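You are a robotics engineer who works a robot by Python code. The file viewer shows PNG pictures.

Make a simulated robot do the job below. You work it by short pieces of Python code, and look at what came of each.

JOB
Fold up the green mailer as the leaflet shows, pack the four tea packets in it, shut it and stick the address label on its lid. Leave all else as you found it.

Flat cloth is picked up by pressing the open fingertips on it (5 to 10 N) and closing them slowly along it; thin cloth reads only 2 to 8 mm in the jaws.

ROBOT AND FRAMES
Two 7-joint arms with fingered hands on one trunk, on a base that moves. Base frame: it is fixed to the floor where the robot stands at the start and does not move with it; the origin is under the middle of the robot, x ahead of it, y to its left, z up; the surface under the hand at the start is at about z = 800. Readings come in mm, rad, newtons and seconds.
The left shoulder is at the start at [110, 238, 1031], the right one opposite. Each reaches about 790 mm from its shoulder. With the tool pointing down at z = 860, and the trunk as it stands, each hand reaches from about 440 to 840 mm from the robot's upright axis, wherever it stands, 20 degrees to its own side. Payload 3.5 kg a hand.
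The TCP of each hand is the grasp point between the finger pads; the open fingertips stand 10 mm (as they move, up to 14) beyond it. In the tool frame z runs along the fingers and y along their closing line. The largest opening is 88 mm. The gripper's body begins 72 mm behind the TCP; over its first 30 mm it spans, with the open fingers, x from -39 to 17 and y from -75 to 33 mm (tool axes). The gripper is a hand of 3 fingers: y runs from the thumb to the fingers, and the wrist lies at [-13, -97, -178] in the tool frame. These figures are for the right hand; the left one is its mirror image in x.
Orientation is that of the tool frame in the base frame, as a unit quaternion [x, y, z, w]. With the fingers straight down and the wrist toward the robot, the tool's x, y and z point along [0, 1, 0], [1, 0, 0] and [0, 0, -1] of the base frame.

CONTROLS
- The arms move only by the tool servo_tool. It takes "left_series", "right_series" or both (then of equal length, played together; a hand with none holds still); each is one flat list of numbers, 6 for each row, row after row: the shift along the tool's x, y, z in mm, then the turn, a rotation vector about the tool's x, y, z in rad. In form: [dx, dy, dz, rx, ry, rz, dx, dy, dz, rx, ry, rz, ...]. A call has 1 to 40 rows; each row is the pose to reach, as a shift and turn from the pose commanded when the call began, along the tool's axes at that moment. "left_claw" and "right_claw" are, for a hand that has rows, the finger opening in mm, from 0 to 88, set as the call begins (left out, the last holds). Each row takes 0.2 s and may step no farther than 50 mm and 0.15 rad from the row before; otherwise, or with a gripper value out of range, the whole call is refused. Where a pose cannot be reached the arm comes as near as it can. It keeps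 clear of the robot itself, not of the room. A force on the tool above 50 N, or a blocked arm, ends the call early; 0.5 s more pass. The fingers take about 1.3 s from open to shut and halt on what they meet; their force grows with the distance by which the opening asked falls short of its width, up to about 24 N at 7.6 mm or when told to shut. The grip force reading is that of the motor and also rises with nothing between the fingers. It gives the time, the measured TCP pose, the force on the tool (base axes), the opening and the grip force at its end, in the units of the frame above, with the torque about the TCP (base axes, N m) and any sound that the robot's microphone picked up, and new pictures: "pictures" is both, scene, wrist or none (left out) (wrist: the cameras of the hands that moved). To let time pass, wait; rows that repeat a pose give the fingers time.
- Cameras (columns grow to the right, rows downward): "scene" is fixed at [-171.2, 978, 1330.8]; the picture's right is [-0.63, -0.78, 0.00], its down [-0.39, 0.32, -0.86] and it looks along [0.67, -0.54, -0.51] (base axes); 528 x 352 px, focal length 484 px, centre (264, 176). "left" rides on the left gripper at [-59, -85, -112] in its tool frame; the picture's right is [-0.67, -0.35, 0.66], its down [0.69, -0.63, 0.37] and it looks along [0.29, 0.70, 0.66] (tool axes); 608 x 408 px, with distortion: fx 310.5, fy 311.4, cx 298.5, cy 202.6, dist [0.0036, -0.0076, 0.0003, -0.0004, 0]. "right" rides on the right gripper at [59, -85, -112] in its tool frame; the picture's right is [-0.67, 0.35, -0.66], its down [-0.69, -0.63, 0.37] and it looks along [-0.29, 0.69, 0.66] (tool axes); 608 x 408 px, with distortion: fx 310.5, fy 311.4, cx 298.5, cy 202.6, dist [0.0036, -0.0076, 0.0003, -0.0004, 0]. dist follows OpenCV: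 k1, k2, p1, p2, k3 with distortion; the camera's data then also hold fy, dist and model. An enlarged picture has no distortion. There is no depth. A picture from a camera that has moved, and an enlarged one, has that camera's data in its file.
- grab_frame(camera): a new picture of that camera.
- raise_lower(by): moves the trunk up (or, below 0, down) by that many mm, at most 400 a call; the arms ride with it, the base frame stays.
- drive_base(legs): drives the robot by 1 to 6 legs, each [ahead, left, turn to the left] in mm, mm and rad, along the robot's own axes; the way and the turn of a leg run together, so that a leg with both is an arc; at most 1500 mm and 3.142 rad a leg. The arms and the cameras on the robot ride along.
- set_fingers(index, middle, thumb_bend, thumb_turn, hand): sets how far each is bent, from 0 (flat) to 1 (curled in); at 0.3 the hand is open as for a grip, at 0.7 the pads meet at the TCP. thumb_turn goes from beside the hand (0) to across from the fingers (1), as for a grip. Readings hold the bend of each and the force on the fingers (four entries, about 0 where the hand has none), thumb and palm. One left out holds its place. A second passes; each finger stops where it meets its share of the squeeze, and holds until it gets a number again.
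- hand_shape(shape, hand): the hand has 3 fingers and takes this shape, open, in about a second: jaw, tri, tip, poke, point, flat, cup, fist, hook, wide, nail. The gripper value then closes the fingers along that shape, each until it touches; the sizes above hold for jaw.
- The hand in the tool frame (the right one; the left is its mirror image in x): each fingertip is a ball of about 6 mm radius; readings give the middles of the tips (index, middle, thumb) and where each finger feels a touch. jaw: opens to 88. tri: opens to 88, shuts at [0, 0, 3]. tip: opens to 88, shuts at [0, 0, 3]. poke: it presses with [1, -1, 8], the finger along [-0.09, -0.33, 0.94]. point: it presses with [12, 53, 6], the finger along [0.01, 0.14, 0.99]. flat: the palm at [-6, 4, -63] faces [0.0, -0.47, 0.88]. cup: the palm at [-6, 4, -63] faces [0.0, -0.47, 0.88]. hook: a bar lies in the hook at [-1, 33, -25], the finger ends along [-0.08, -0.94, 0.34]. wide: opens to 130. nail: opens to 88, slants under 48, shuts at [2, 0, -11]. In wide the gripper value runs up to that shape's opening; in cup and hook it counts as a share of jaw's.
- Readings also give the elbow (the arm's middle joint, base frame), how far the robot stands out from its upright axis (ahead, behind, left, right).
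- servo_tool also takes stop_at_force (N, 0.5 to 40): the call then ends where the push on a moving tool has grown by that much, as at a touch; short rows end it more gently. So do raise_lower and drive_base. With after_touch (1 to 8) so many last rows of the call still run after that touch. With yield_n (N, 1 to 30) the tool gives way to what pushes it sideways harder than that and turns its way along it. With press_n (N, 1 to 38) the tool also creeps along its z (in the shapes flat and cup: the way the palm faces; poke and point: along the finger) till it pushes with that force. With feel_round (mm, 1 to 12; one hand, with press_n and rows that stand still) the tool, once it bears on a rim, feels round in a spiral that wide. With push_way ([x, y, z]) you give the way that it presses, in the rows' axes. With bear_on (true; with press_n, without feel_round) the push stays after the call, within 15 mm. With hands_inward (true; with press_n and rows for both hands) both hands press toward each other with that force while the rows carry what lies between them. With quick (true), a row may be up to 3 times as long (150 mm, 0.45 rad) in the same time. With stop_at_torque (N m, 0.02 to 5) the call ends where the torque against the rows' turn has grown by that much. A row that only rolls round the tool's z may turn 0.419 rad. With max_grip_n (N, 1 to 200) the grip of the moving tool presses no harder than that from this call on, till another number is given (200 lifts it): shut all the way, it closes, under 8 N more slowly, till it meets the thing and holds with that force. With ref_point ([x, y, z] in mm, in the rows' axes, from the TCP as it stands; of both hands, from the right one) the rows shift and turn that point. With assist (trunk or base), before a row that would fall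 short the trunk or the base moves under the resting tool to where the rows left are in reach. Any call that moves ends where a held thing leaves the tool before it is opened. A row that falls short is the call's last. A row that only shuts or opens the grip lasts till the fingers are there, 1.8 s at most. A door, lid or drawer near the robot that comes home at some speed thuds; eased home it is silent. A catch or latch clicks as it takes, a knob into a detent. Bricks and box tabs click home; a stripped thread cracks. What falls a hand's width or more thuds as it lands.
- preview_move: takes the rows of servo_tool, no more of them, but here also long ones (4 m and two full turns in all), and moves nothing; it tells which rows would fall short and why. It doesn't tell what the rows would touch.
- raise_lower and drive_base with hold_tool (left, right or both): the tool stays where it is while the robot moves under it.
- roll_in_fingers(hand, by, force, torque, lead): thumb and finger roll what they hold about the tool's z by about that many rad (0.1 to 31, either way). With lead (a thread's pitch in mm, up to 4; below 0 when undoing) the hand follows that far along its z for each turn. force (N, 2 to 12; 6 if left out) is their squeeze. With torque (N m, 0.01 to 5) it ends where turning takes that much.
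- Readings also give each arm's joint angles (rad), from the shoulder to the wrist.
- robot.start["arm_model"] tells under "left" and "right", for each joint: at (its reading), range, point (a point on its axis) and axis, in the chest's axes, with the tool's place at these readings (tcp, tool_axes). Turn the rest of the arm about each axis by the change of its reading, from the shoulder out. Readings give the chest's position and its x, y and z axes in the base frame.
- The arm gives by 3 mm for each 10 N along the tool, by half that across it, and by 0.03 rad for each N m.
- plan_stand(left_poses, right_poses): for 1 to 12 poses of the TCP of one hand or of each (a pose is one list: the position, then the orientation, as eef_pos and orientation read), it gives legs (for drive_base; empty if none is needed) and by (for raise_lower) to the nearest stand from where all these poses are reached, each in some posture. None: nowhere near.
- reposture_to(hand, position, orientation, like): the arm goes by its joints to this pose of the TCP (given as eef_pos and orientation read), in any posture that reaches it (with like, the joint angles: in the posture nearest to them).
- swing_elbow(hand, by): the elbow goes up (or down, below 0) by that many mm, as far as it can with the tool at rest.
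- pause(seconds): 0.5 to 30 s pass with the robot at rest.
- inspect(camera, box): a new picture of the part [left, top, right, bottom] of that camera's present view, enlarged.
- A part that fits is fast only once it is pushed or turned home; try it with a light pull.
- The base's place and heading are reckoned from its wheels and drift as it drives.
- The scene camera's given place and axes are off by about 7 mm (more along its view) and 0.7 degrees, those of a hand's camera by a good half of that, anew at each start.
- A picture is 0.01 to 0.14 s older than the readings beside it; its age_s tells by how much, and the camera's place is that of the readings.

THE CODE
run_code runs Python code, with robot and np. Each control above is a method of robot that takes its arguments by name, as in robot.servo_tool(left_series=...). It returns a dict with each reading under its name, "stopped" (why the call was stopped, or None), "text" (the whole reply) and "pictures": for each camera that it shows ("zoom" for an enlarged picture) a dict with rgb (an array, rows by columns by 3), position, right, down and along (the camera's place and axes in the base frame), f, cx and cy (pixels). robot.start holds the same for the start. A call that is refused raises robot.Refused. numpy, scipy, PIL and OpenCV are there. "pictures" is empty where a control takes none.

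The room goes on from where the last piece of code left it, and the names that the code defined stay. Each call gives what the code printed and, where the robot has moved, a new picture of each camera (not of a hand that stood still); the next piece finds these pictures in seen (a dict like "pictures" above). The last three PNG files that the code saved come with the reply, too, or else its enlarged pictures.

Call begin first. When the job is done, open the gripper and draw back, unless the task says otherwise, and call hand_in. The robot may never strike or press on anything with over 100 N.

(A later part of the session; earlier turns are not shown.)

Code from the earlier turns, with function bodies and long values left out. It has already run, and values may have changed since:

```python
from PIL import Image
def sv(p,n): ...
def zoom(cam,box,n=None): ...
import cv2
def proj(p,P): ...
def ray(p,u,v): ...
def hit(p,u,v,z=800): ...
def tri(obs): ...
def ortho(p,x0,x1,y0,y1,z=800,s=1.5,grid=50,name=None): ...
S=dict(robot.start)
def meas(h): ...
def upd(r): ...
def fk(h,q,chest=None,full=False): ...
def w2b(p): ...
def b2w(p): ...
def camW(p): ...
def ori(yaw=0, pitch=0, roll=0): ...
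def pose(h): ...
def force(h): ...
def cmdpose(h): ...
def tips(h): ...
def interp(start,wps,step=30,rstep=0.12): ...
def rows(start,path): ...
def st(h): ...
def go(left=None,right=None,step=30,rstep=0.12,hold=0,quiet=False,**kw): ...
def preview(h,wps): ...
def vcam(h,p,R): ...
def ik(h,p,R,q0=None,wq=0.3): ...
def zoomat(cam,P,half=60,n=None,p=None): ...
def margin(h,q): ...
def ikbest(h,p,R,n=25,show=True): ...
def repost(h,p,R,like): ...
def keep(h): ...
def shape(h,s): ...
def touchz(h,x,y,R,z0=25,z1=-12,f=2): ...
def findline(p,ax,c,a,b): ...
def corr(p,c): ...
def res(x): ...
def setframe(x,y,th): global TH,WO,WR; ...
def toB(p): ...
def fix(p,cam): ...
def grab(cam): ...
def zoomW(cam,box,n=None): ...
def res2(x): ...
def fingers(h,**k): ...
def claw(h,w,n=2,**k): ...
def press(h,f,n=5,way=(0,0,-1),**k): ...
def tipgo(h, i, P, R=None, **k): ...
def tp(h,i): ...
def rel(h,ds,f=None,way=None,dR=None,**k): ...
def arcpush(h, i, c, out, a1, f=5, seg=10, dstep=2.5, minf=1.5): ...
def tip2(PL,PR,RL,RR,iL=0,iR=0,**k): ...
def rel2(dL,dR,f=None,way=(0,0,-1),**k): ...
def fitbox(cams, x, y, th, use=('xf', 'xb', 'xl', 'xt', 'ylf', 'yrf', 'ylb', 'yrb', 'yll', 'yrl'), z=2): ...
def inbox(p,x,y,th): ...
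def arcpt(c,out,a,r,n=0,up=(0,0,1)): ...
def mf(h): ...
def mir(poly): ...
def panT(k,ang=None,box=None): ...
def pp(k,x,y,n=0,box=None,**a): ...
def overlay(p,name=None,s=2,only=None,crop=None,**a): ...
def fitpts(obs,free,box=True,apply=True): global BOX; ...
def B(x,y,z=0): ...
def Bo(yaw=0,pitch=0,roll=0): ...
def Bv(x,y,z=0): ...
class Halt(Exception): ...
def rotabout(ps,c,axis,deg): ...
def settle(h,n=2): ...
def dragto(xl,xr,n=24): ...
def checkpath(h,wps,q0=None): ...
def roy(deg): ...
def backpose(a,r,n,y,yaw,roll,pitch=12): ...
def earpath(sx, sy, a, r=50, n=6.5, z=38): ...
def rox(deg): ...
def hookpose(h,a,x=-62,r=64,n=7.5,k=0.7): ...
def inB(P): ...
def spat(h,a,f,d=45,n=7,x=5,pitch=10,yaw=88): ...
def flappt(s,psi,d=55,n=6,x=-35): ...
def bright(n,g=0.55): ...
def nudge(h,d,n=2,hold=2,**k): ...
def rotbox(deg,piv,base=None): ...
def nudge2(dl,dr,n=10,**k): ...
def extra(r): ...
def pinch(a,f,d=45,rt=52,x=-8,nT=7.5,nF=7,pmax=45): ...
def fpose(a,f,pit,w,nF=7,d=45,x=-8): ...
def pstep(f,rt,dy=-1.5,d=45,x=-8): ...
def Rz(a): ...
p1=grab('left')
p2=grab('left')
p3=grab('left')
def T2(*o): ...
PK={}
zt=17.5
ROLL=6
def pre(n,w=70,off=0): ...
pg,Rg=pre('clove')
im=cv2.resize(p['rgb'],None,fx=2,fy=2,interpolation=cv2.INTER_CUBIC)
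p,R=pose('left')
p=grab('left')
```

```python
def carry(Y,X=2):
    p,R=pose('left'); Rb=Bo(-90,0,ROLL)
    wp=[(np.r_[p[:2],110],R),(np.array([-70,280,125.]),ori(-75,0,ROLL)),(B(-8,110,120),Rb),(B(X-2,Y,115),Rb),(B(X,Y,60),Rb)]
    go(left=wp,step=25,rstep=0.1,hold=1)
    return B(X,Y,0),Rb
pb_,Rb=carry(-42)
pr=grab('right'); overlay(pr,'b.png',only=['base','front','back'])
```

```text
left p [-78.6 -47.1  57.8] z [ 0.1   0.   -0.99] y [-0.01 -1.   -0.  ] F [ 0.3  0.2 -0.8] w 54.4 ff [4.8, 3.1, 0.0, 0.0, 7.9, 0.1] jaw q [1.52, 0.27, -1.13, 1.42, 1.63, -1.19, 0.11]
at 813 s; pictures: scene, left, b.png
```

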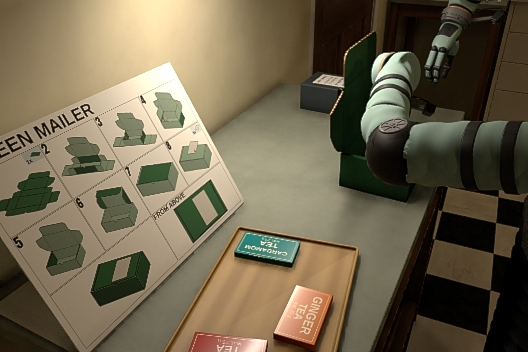

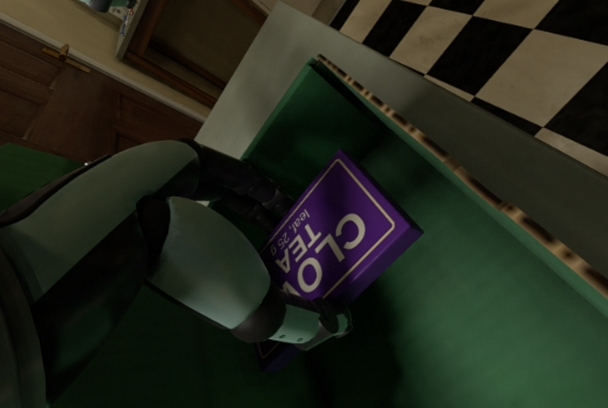

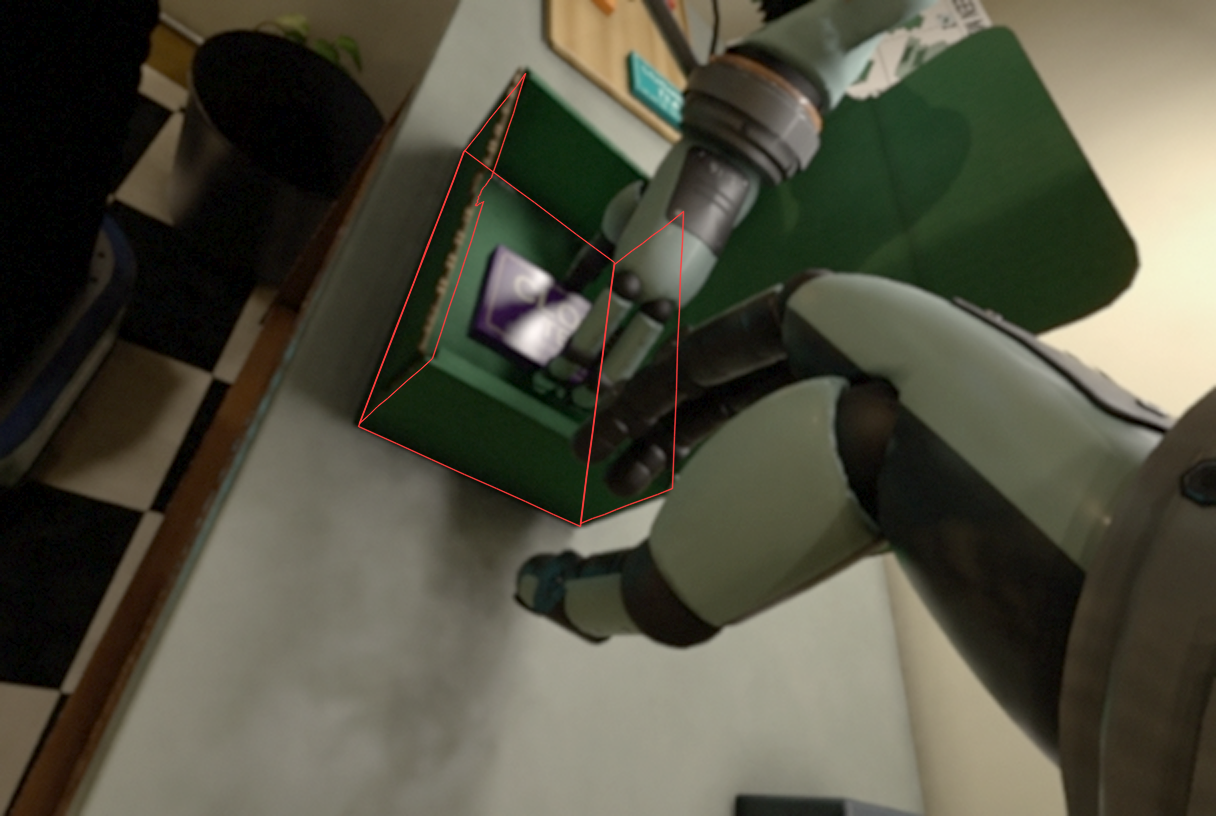

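```python
def setdown(pb_,Rb,zexp):
    go(left=(pb_+[0,0,zexp+10],Rb),step=15,quiet=True)
    go(left=(pb_+[0,0,zexp-4],Rb),step=3,stop_at_force=2.0)
    claw('left',66,4)
    go(left=[(pb_+[0,0,zexp+25],Rb),(pb_+[-4,0,115],Rb)],step=15)
def back():
    go(left=[(B(-8,110,125),Bo(-90,0,ROLL)),(np.array([-70,280,125.]),ori(-75,0,ROLL))],step=35,quiet=True)
def show(name='a.png',cam='left',tipz=None):
    p=grab(cam); im=cv2.resize(p['rgb'],None,fx=2,fy=2,interpolation=cv2.INTER_CUBIC); im=(255*(im/255.)**0.75).astype(np.uint8)
    if tipz is not None:
        for t in tips(cam):
            uv=proj(p,[t[0],t[1],tipz]); cv2.circle(im,(int(uv[0]*2),int(uv[1]*2)),8,(255,0,0),2)
    Image.fromarray(im).save(name); return p
setdown(pb_,Rb,15.5)
show('b.png')
back()
pg,Rg=pre('card',w=67,off=-2.5)
show('a.png',tipz=17.5); print(np.round(tips('left'),1))
```

```text
STOPPED: stopped in row 5 (left hand): the force on the tool changed by as much as was asked; the commanded pose now lies on the row's line, as far along as the tool got
left p [-77.7 -46.5  14.6] z [ 0.1   0.   -0.99] y [-0.01 -1.   -0.01] F [ 0.2 -0.6  0. ] w 54.0 ff [4.5, 3.4, 0.1, 0.0, 8.1, 0.1] jaw q [1.44, 0.24, -1.16, 1.37, 1.57, -1.13, 0.04]
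left w 67.2 [[-5.1, 38.6, 4.0], [8.7, 39.0, 3.5], [0.3, -39.6, 3.0]] [0.0, 0.0, 0.1, 0.0, 0.1, 0.1]
left p [-82.3 -48.1 114.8] z [ 0.11 -0.   -0.99] y [-0.01 -1.   -0.  ] F [-0.3 -1.   0.2] w 67.1 ff [0.1, 0.1, 0.0, 0.0, 0.0, 0.0] jaw q [1.62, 0.3, -1.09, 1.46, 1.73, -1.27, 0.18]
left p [ 24.2 370.3  34.9] z [ 0.1   0.02 -0.99] y [ 0.17 -0.99 -0.  ] F [-1.2 -0.8 -0.9] w 68.4 ff [0.0, 0.0, 0.0, 0.0, 0.0, 0.0] jaw q [1.06, 1.1, -0.78, 1.48, 2.16, -1.32, -0.65]
[[ 26.2 331.5  30.3]
 [ 39.7 333.4  32.3]
 [ 17.7 410.2  31.8]]
at 825 s; pictures: scene, left, b.png, a.png
```

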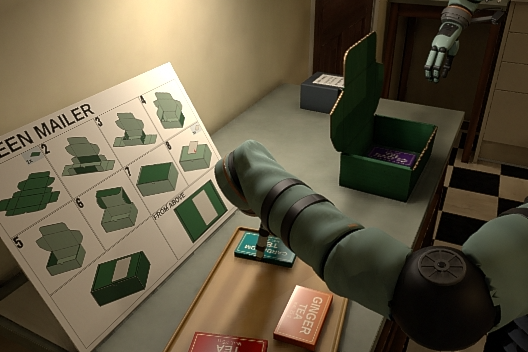

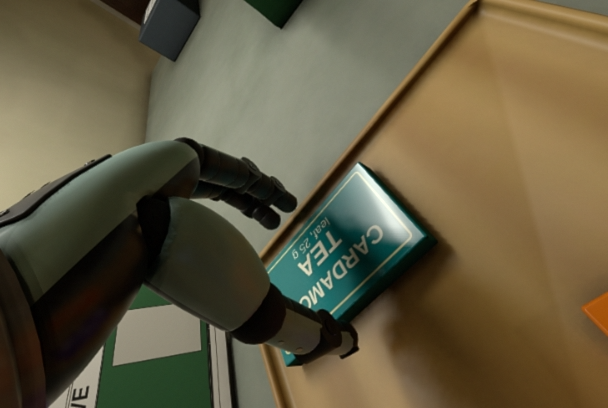

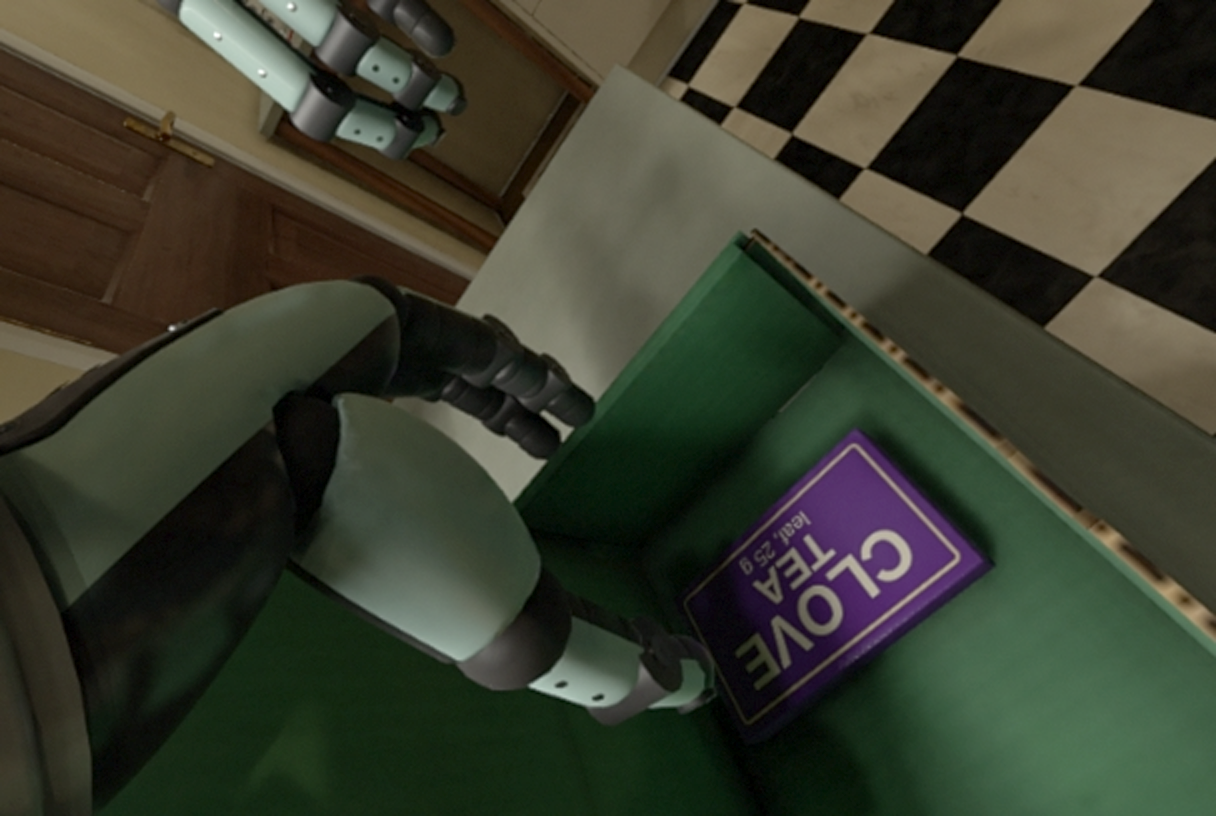

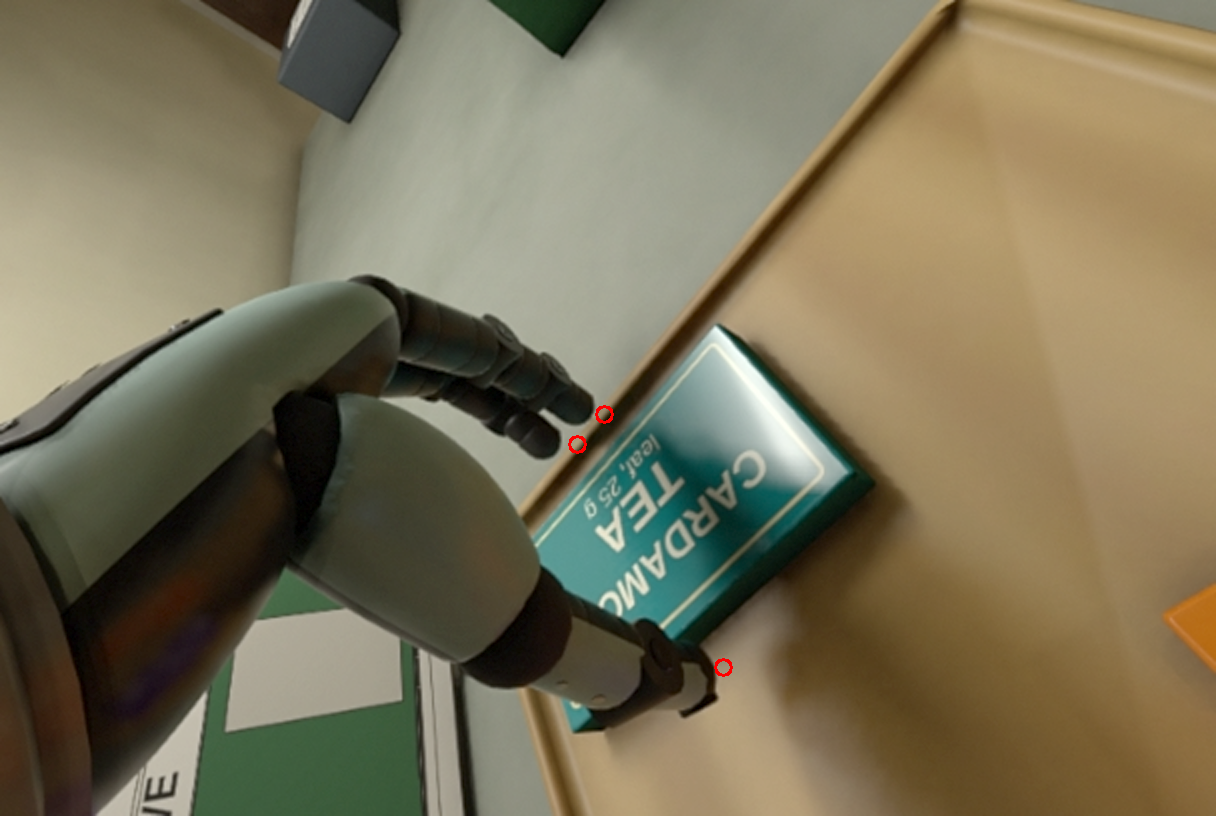

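```python
def grasp(pg,Rg):
    go(left=(pg+[0,0,15.5],Rg),step=4,stop_at_force=2.5,hold=1)
    p,R=pose('left')
    if p[2]>19: raise Halt('high')
    if p[2]<15.5: go(left=(np.r_[pg[:2],16],Rg),step=5,hold=1,quiet=True)
    claw('left',45,4,max_grip_n=9)
    p,R=pose('left'); print(S['left_touch'])
    go(left=(p+[0,0,30],R),step=8,hold=1)
    if not 50<S['left_gripper_width']<60: raise Halt('width')
grasp(pg+[0,0.5,0],Rg)
show('a.png');
```

```text
left p [ 26.2 371.   15.9] z [ 0.1   0.02 -0.99] y [ 0.16 -0.99 -0.  ] F [-0.1 -0.1 -0.3] w 68.4 ff [0.1, 0.0, 0.1, 0.1, 0.0, 0.1] jaw q [1.03, 1.07, -0.78, 1.44, 2.15, -1.31, -0.7]
left w 53.9 [[-5.2, 33.3, 4.0], [9.9, 33.5, 3.3], [-0.6, -32.6, 3.3]] [5.2, 3.0, 0.0, 0.0, 7.7, 0.1]
[[-4.8, 29.9, 3.9], [8.8, 27.9, 3.1], [-0.1, -29.4, 3.6]]
left p [ 27.2 371.   45.2] z [ 0.1   0.02 -0.99] y [ 0.16 -0.99 -0.  ] F [ 0.1 -0.8 -0.6] w 53.9 ff [4.7, 2.9, 0.0, 0.1, 7.7, 0.0] jaw q [1.08, 1.1, -0.77, 1.47, 2.19, -1.35, -0.64]
at 829 s; pictures: scene, left, a.png
```

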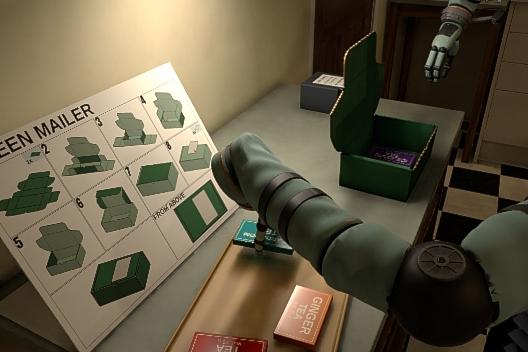

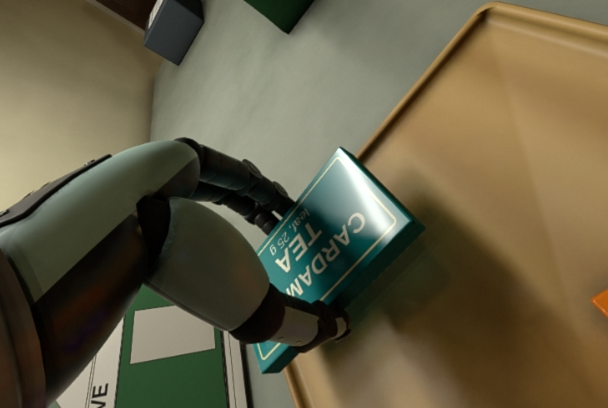

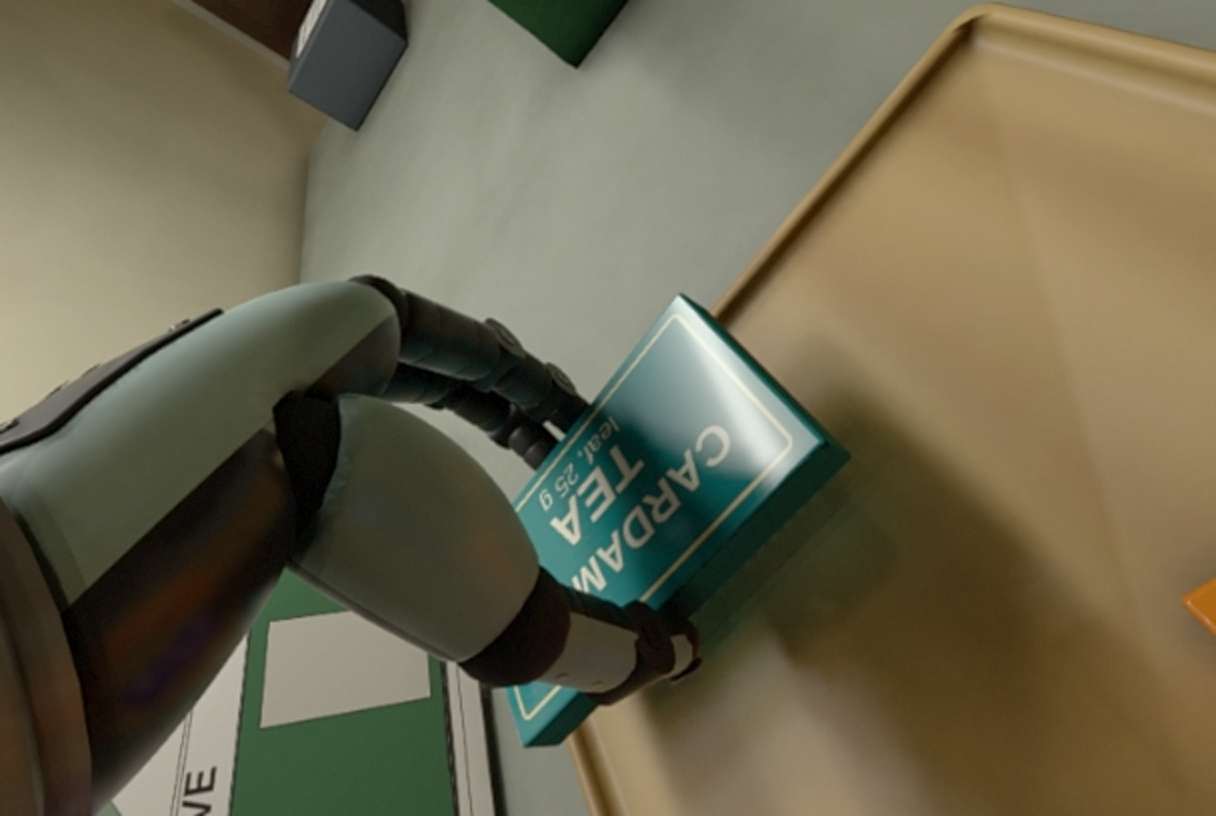

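```python
pb_,Rb=carry(39)
setdown(pb_,Rb,15)
show('b.png')
back()
pg,Rg=pre('ginger',w=68,off=2)
show('a.png',tipz=17.5); print(np.round(tips('left'),1))
```

```text
left p [-77.   33.7  61.8] z [ 0.11 -0.01 -0.99] y [-0.01 -1.    0.  ] F [ 0.   0.9 -0.1] w 54.1 ff [4.8, 2.7, 0.0, 0.0, 7.7, 0.0] jaw q [1.42, 0.51, -1.08, 1.67, 1.67, -1.22, 0.09]
STOPPED: stopped in row 5 (left hand): the force on the tool changed by as much as was asked; the commanded pose now lies on the row's line, as far along as the tool got
left p [-76.4  34.6  14.8] z [ 0.1  -0.01 -0.99] y [-0.02 -1.    0.  ] F [ 1.2  0.9 -0.2] w 54.0 ff [5.1, 3.0, 0.0, 0.0, 7.7, 0.0] jaw q [1.34, 0.48, -1.12, 1.62, 1.6, -1.16, 0.01]
left w 67.0 [[-5.2, 39.3, 4.1], [9.6, 38.7, 3.4], [0.1, -38.3, 2.7]] [0.0, 0.0, 0.0, 0.0, 0.1, 0.0]
left p [-82.2  31.8 114.4] z [ 0.1  -0.   -0.99] y [-0.02 -1.    0.  ] F [ 0.3 -0.6 -0.3] w 67.0 ff [0.0, 0.0, 0.0, 0.0, 0.0, 0.0] jaw q [1.52, 0.54, -1.06, 1.7, 1.79, -1.29, 0.16]
left p [-86.6 476.   36.9] z [-0.01  0.11 -0.99] y [ 0.99  0.1  -0.  ] F [0.3 0.2 0.2] w 69.6 ff [0.0, 0.0, 0.0, 0.1, 0.1, 0.0] jaw q [0.84, 1.65, -0.92, 2.27, 1.09, -1.25, 1.6]
[[ -46.6  475.3   32.3]
 [ -48.2  490.6   34.2]
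 [-127.4  472.3   34. ]]
at 846 s; pictures: scene, left, b.png, a.png
```

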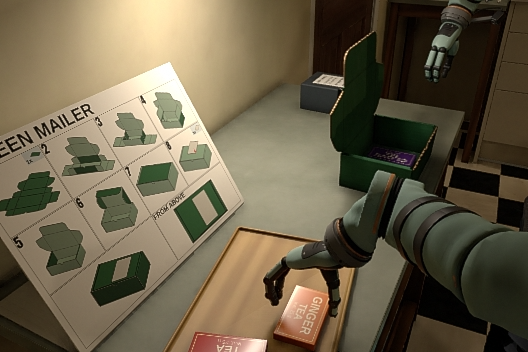

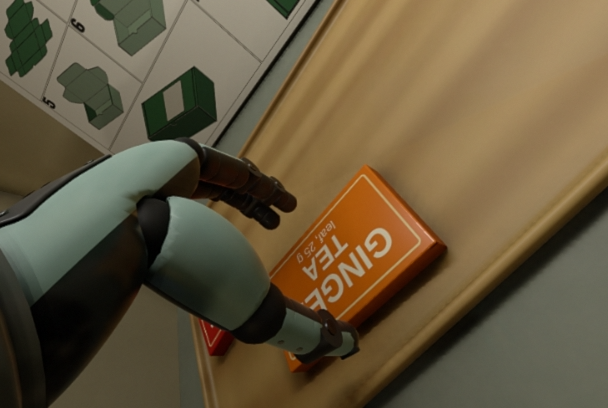

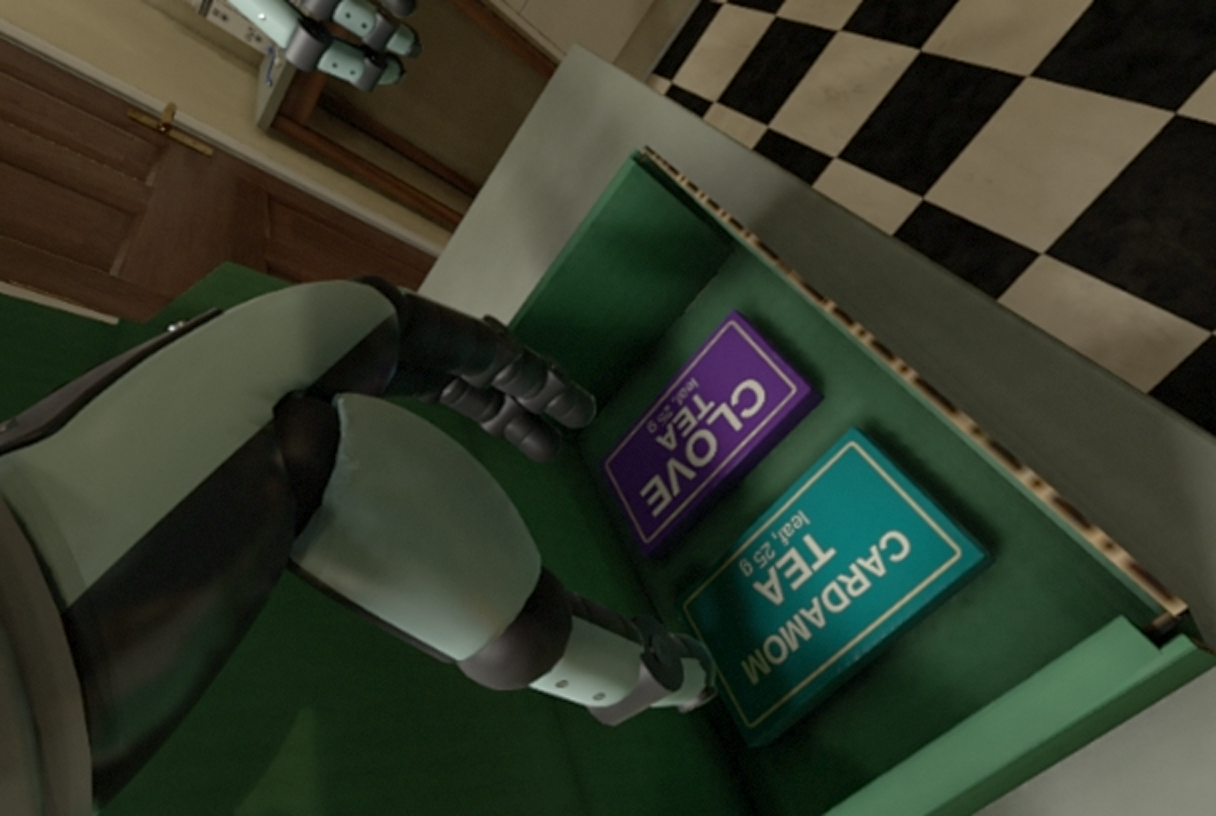

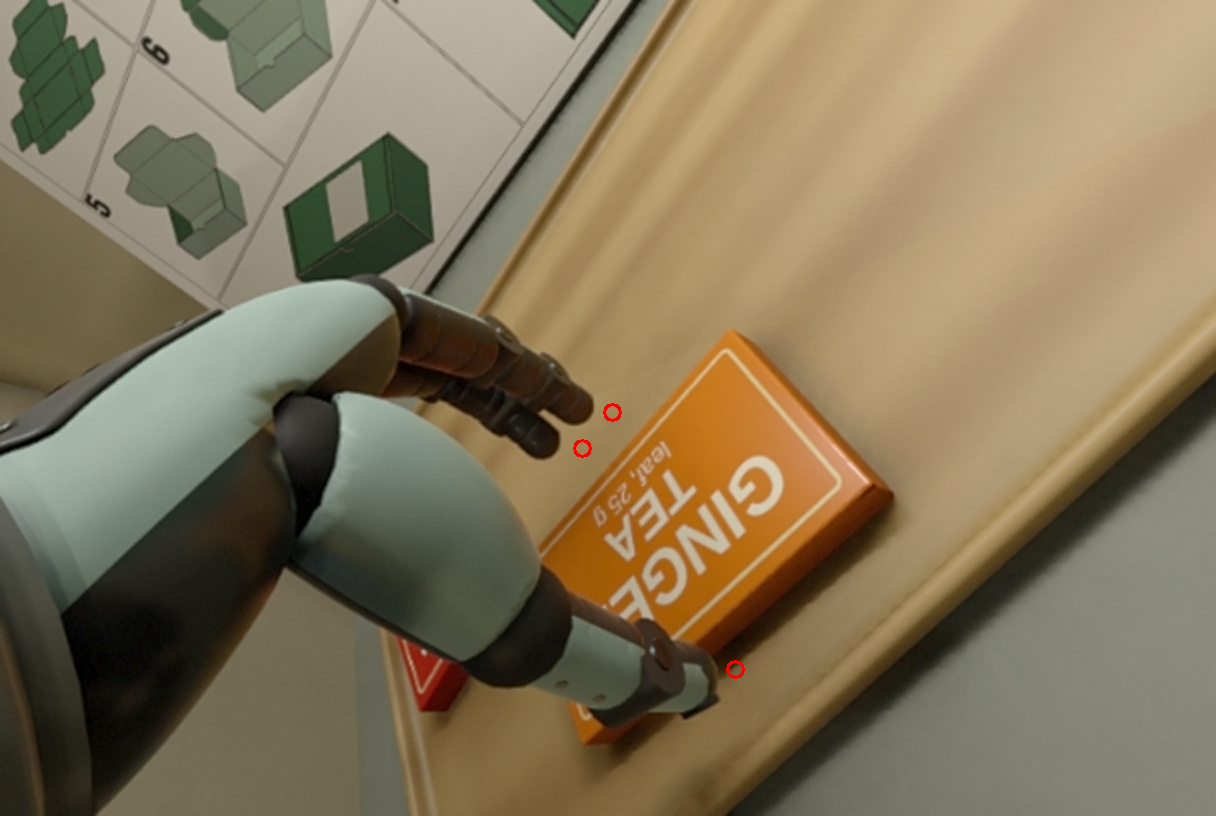

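```python
grasp(pg,Rg)
p,R=pose('left')
go(left=[(np.r_[p[:2],110],R),(np.array([-50,430,115.]),ori(-50,0,ROLL))],step=25,rstep=0.1)
pb_,Rb=carry(-41)
setdown(pb_,Rb,29.5)
show('b.png')
back()
pg,Rg=pre('masala',w=66,off=3)
show('a.png',tipz=17.5); print(np.round(tips('left'),1),S['stands out'])
```

```text
STOPPED: stopped in row 7 (left hand): the force on the tool changed by as much as was asked; the commanded pose now lies on the row's line, as far along as the tool got
left p [-85.7 478.2  15.2] z [-0.01  0.1  -0.99] y [0.99 0.1  0.  ] F [0.8 0.3 0. ] w 69.6 ff [0.9, 0.0, 0.1, 0.1, 0.0, 0.0] jaw q [0.79, 1.61, -0.93, 2.24, 1.01, -1.21, 1.61]
left w 53.5 [[-4.8, 33.1, 3.8], [10.2, 32.5, 3.0], [-0.1, -32.2, 2.4]] [5.4, 3.2, 0.0, 0.0, 7.4, 0.0]
[[-5.5, 31.1, 5.1], [10.2, 29.1, 2.3], [-0.7, -28.7, 2.9]]
left p [-84.8 478.   46.2] z [-0.01  0.1  -0.99] y [0.99 0.1  0.  ] F [-0.1  0.2 -0.3] w 53.4 ff [4.7, 3.0, 0.1, 0.0, 7.7, 0.0] jaw q [0.85, 1.66, -0.9, 2.27, 1.13, -1.24, 1.58]
left p [-49.9 428.6 114.7] z [ 0.08  0.06 -1.  ] y [ 0.64 -0.77  0.  ] F [-0.1  1.1 -1.1] w 54.0 ff [5.2, 3.2, 0.0, 0.1, 8.5, 0.1] jaw q [0.96, 1.63, -0.76, 2.0, 1.98, -0.96, -0.04]
left p [-77.4 -47.2  56.2] z [ 0.1   0.   -0.99] y [-0.01 -1.   -0.  ] F [-1.2 -0.2  0. ] w 54.0 ff [5.5, 2.9, 0.0, 0.0, 8.4, 0.0] jaw q [1.53, 0.27, -1.16, 1.4, 1.65, -1.16, 0.09]
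left p [-78.8 -45.9  25.8] z [ 0.1  -0.   -0.99] y [-0.02 -1.   -0.  ] F [0.  0.1 0.3] w 52.6 ff [5.0, 2.9, 0.0, 0.0, 7.8, 0.0] jaw q [1.47, 0.25, -1.18, 1.38, 1.59, -1.12, 0.04]
left w 66.1 [[-4.8, 38.4, 3.5], [9.5, 38.5, 3.1], [0.5, -40.5, 3.2]] [0.0, 0.0, 0.0, 0.0, 0.1, 0.1]
left p [-83.2 -47.6 114.4] z [ 0.1  -0.   -0.99] y [-0.02 -1.   -0.  ] F [-0.6  0.1 -0.3] w 66.1 ff [0.0, 0.0, 0.1, 0.0, 0.0, 0.0] jaw q [1.63, 0.31, -1.11, 1.46, 1.75, -1.25, 0.16]
left p [-23.3 582.5  33.9] z [ 0.1   0.04 -0.99] y [ 0.31 -0.95 -0.  ] F [-1.1 -0.3  0.1] w 66.1 ff [0.0, 0.0, 0.1, 0.0, 0.0, 0.0] jaw q [0.8, 1.45, -0.68, 1.27, 2.57, -1.39, -1.06]
[[-15.4 544.7  29.7]
 [ -1.9 549.1  31.6]
 [-35.2 621.3  31. ]] [558.0, 249.0, 598.0, 595.0]
at 873 s; pictures: scene, left, b.png, a.png
```

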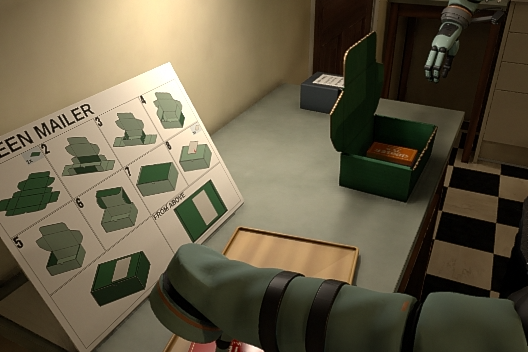

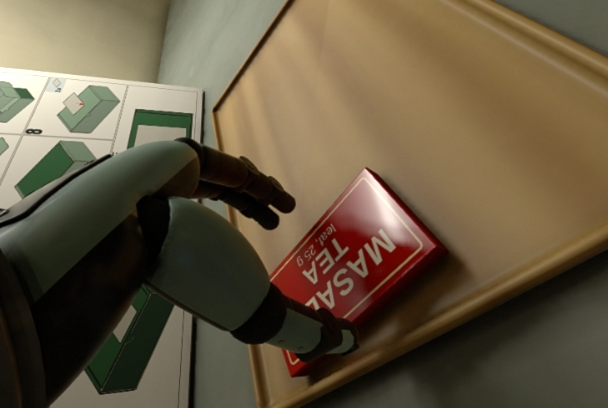

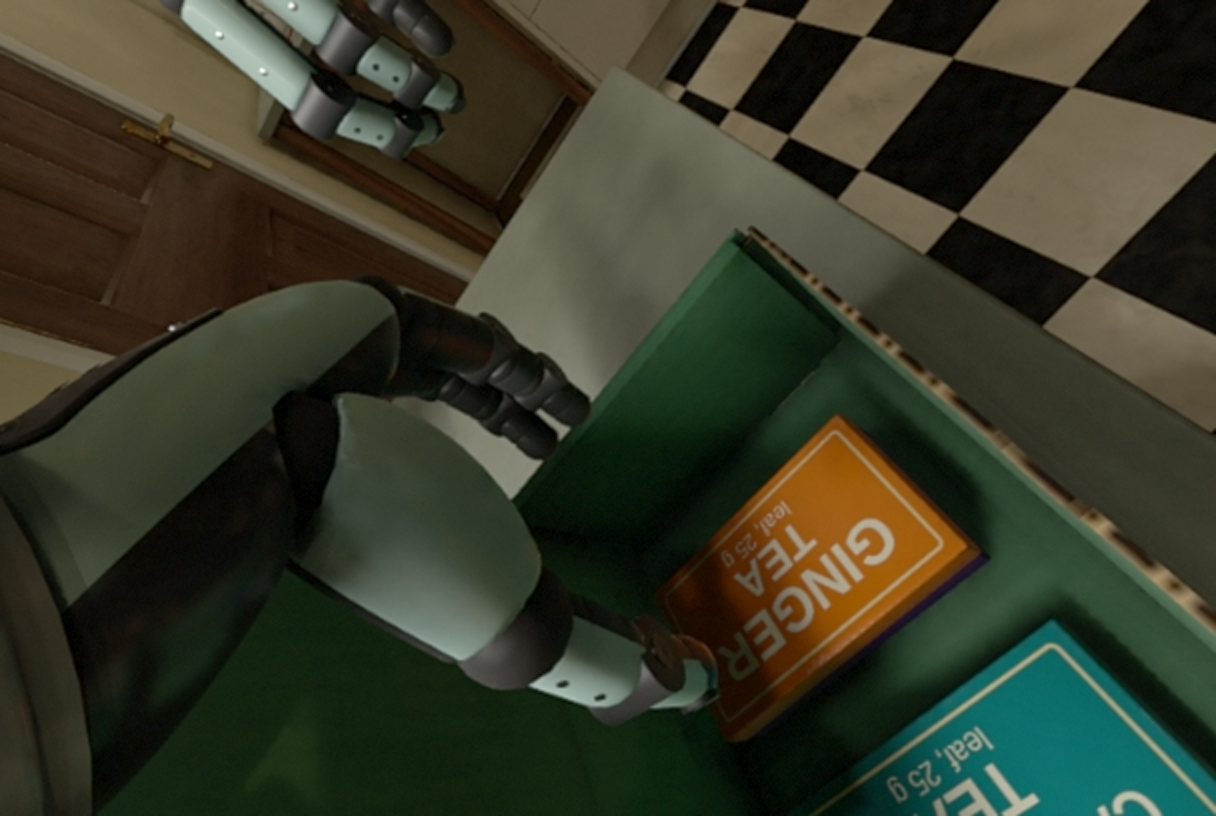

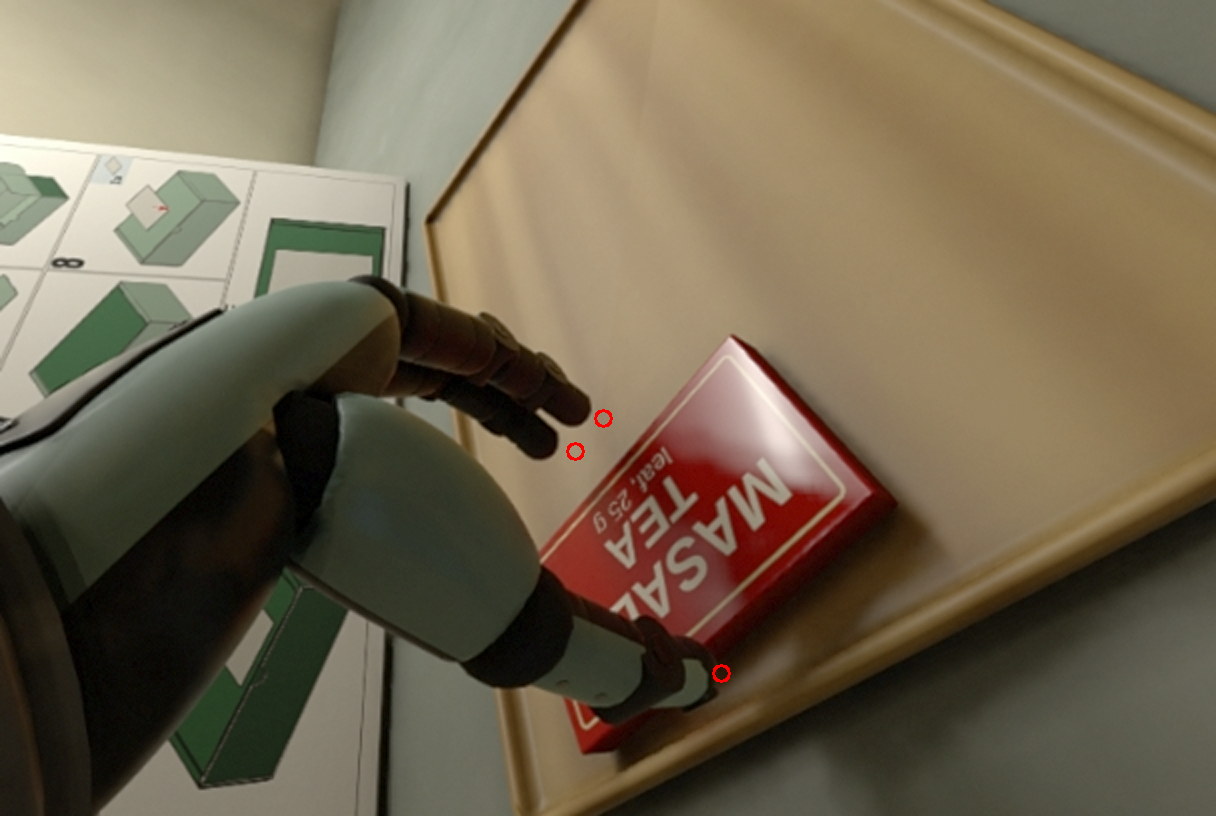

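```python
p=grab('left'); y=Rg[:,1]
print('rim',[(hit(p,u/2,v/2,11)-pg)[:2]@y[:2] for u,v in [(700,752),(760,718)]],'pk',(hit(p,350,320,17.5)-pg)[:2]@y[:2],'thumb',(tips('left')[2]-pg)[:2]@y[:2])
grasp(pg,Rg)
pb_,Rb=carry(40)
setdown(pb_,Rb,28)
show('b.png');
```

```text
rim [np.float64(-47.173456991046386), np.float64(-49.26539157652003)] pk -30.910315729005095 thumb -39.64118222102169
STOPPED: stopped in row 6 (left hand): the force on the tool changed by as much as was asked; the commanded pose now lies on the row's line, as far along as the tool got
left p [-24.  586.5  22.3] z [ 0.1   0.03 -0.99] y [ 0.31 -0.95  0.  ] F [ 0.3 -0.9  0. ] w 66.1 ff [0.0, 0.1, 0.0, 0.0, 0.0, 0.0] jaw q [0.78, 1.43, -0.68, 1.25, 2.57, -1.38, -1.1]
Traceback (most recent call last):
  File "code112", line 3, in <module>
    grasp(pg,Rg)
    ~~~~~^^^^^^^
  File "code109", line 4, in grasp
    if p[2]>19: raise Halt('high')
                ^^^^^^^^^^^^^^^^^^
Halt: high
at 875 s; pictures: scene, left
```

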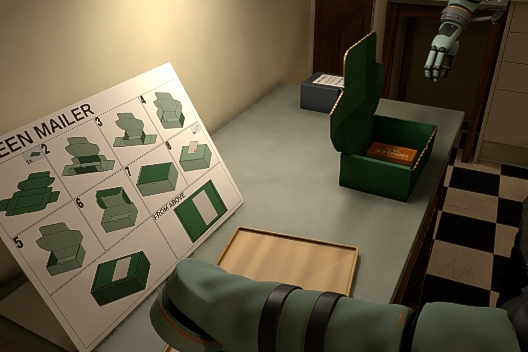

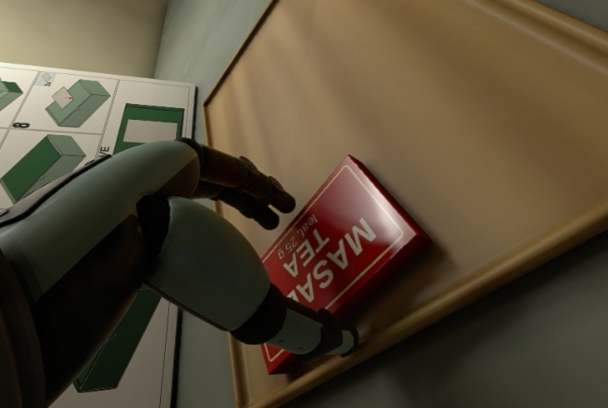

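```python
pg2=pg+Rg[:,1]*0.8
go(left=(pg2+[0,0,26],Rg),step=3,hold=3)
print('thumb',(tips('left')[2]-pg)[:2]@y[:2])
go(left=(pg2+[0,0,20],Rg),step=2,hold=2,stop_at_force=2.5)
print('thumb',(tips('left')[2]-pg)[:2]@y[:2])
go(left=(pg2+[0,0,16.5],Rg),step=2,hold=2,stop_at_force=2.5)
print('thumb',(tips('left')[2]-pg)[:2]@y[:2])
show('a.png');
```

```text
left p [-24.4 580.4  24.9] z [ 0.1   0.03 -0.99] y [ 0.31 -0.95  0.01] F [ 0.5 -0.1  0. ] w 66.1 ff [0.0, 0.0, 0.0, 0.1, 0.0, 0.0] jaw q [0.78, 1.43, -0.68, 1.27, 2.56, -1.37, -1.08]
thumb -37.935383169564474
left p [-23.5 583.4  20.7] z [ 0.1   0.03 -0.99] y [ 0.31 -0.95 -0.  ] F [-0.3 -1.  -0.5] w 66.1 ff [0.0, 0.0, 0.0, 0.0, 0.1, 0.1] jaw q [0.79, 1.42, -0.68, 1.25, 2.55, -1.38, -1.08]
thumb -40.48827386153756
left p [-22.5 581.4  15.8] z [ 0.1   0.04 -0.99] y [ 0.32 -0.95 -0.01] F [ 0.3 -0.  -0.4] w 66.1 ff [0.0, 0.0, 0.0, 0.0, 0.3, 0.0] jaw q [0.78, 1.42, -0.68, 1.26, 2.53, -1.35, -1.09]
thumb -38.33028715967126
at 878 s; pictures: scene, left, a.png
```

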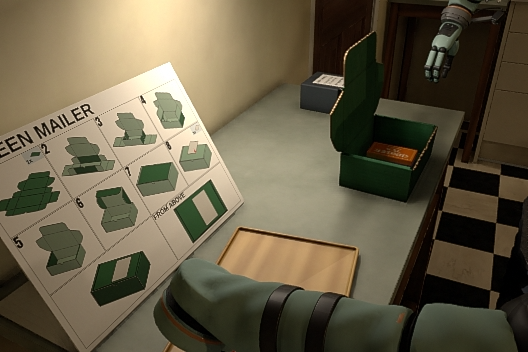

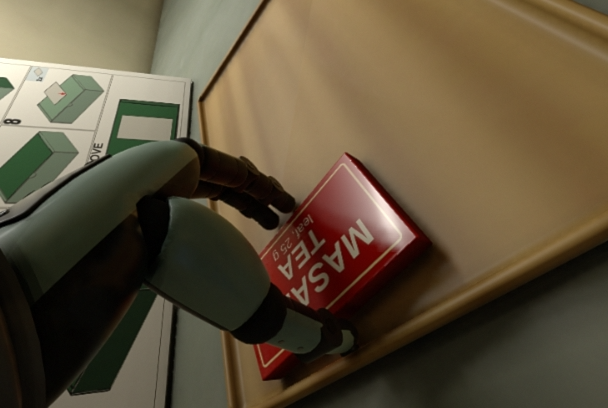

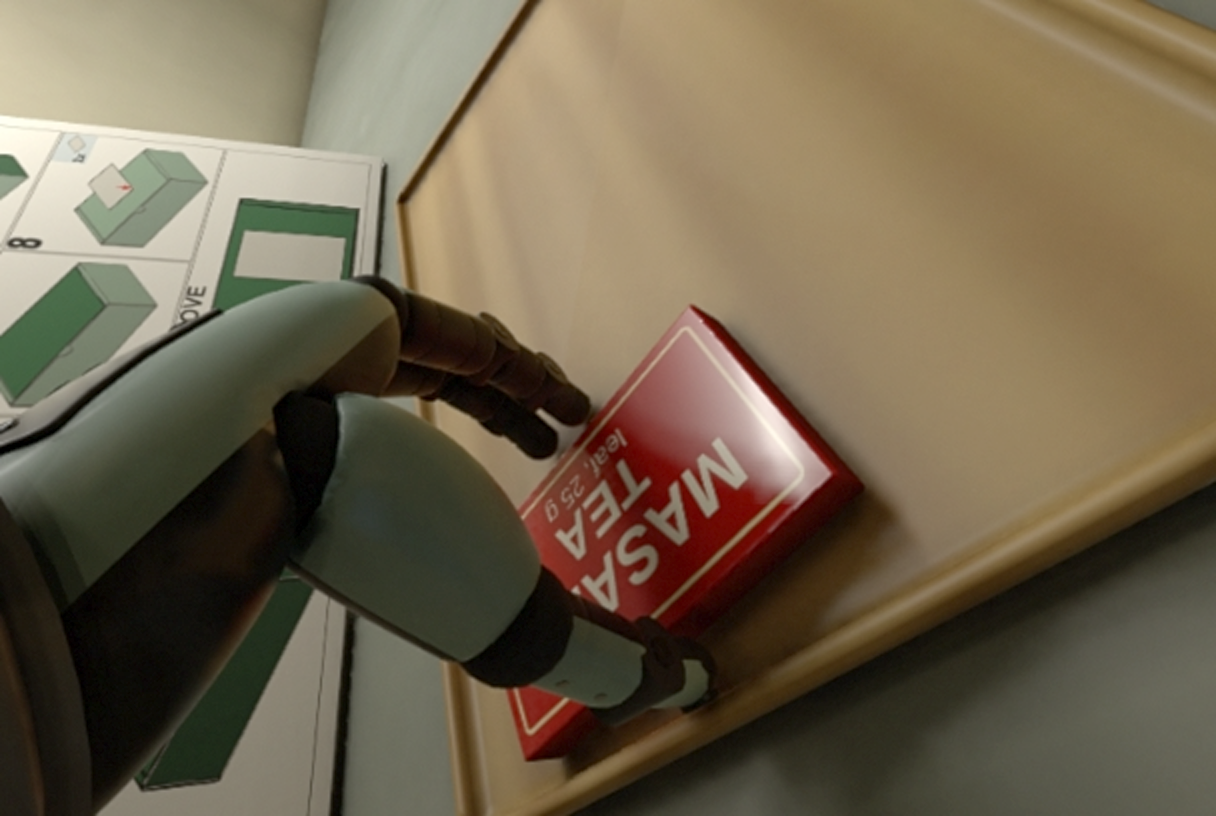

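```python
claw('left',45,4,max_grip_n=9)
p,R=pose('left'); print(S['left_touch'])
go(left=(p+[0,-1,30],R),step=8,hold=1)
assert 50<S['left_gripper_width']<60
show('a.png')
pb_,Rb=carry(40)
setdown(pb_,Rb,28)
show('b.png');
```

```text
left w 52.8 [[-5.0, 32.4, 2.9], [9.3, 33.2, 2.6], [-0.6, -32.8, 2.0]] [4.8, 3.0, 0.0, 0.0, 8.0, 0.0]
[[-4.5, 28.4, 3.3], [8.8, 28.1, 3.3], [0.1, -29.1, 2.6]]
left p [-21.2 580.8  46.1] z [ 0.11  0.04 -0.99] y [ 0.32 -0.95 -0.01] F [-0.1  0.5 -0.5] w 52.9 ff [5.0, 3.0, 0.0, 0.0, 8.0, 0.0] jaw q [0.8, 1.47, -0.66, 1.3, 2.56, -1.4, -1.03]
left p [-80.3  35.1  63.1] z [ 0.1  -0.01 -0.99] y [-0.02 -1.    0.01] F [ 0.1 -0.5 -0.1] w 52.8 ff [5.1, 3.3, 0.0, 0.0, 8.4, 0.1] jaw q [1.44, 0.53, -1.1, 1.7, 1.68, -1.21, 0.11]
left p [-77.4  33.1  25.9] z [ 0.11 -0.   -0.99] y [-0.02 -1.    0.  ] F [-0.1  0.2 -1. ] w 52.6 ff [4.9, 3.2, 0.1, 0.0, 8.1, 0.0] jaw q [1.38, 0.5, -1.13, 1.65, 1.62, -1.16, 0.05]
left w 67.5 [[-4.6, 39.1, 3.9], [9.1, 38.8, 4.4], [-0.1, -39.1, 2.8]] [0.0, 0.0, 0.0, 0.0, 0.1, 0.0]
left p [-80.1  33.2 115.6] z [ 0.1   0.01 -1.  ] y [-0.01 -1.   -0.01] F [ 0.5  0.3 -0.1] w 67.5 ff [0.1, 0.1, 0.1, 0.1, 0.1, 0.0] jaw q [1.56, 0.56, -1.08, 1.7, 1.81, -1.28, 0.17]
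at 893 s; pictures: scene, left, a.png, b.png
```

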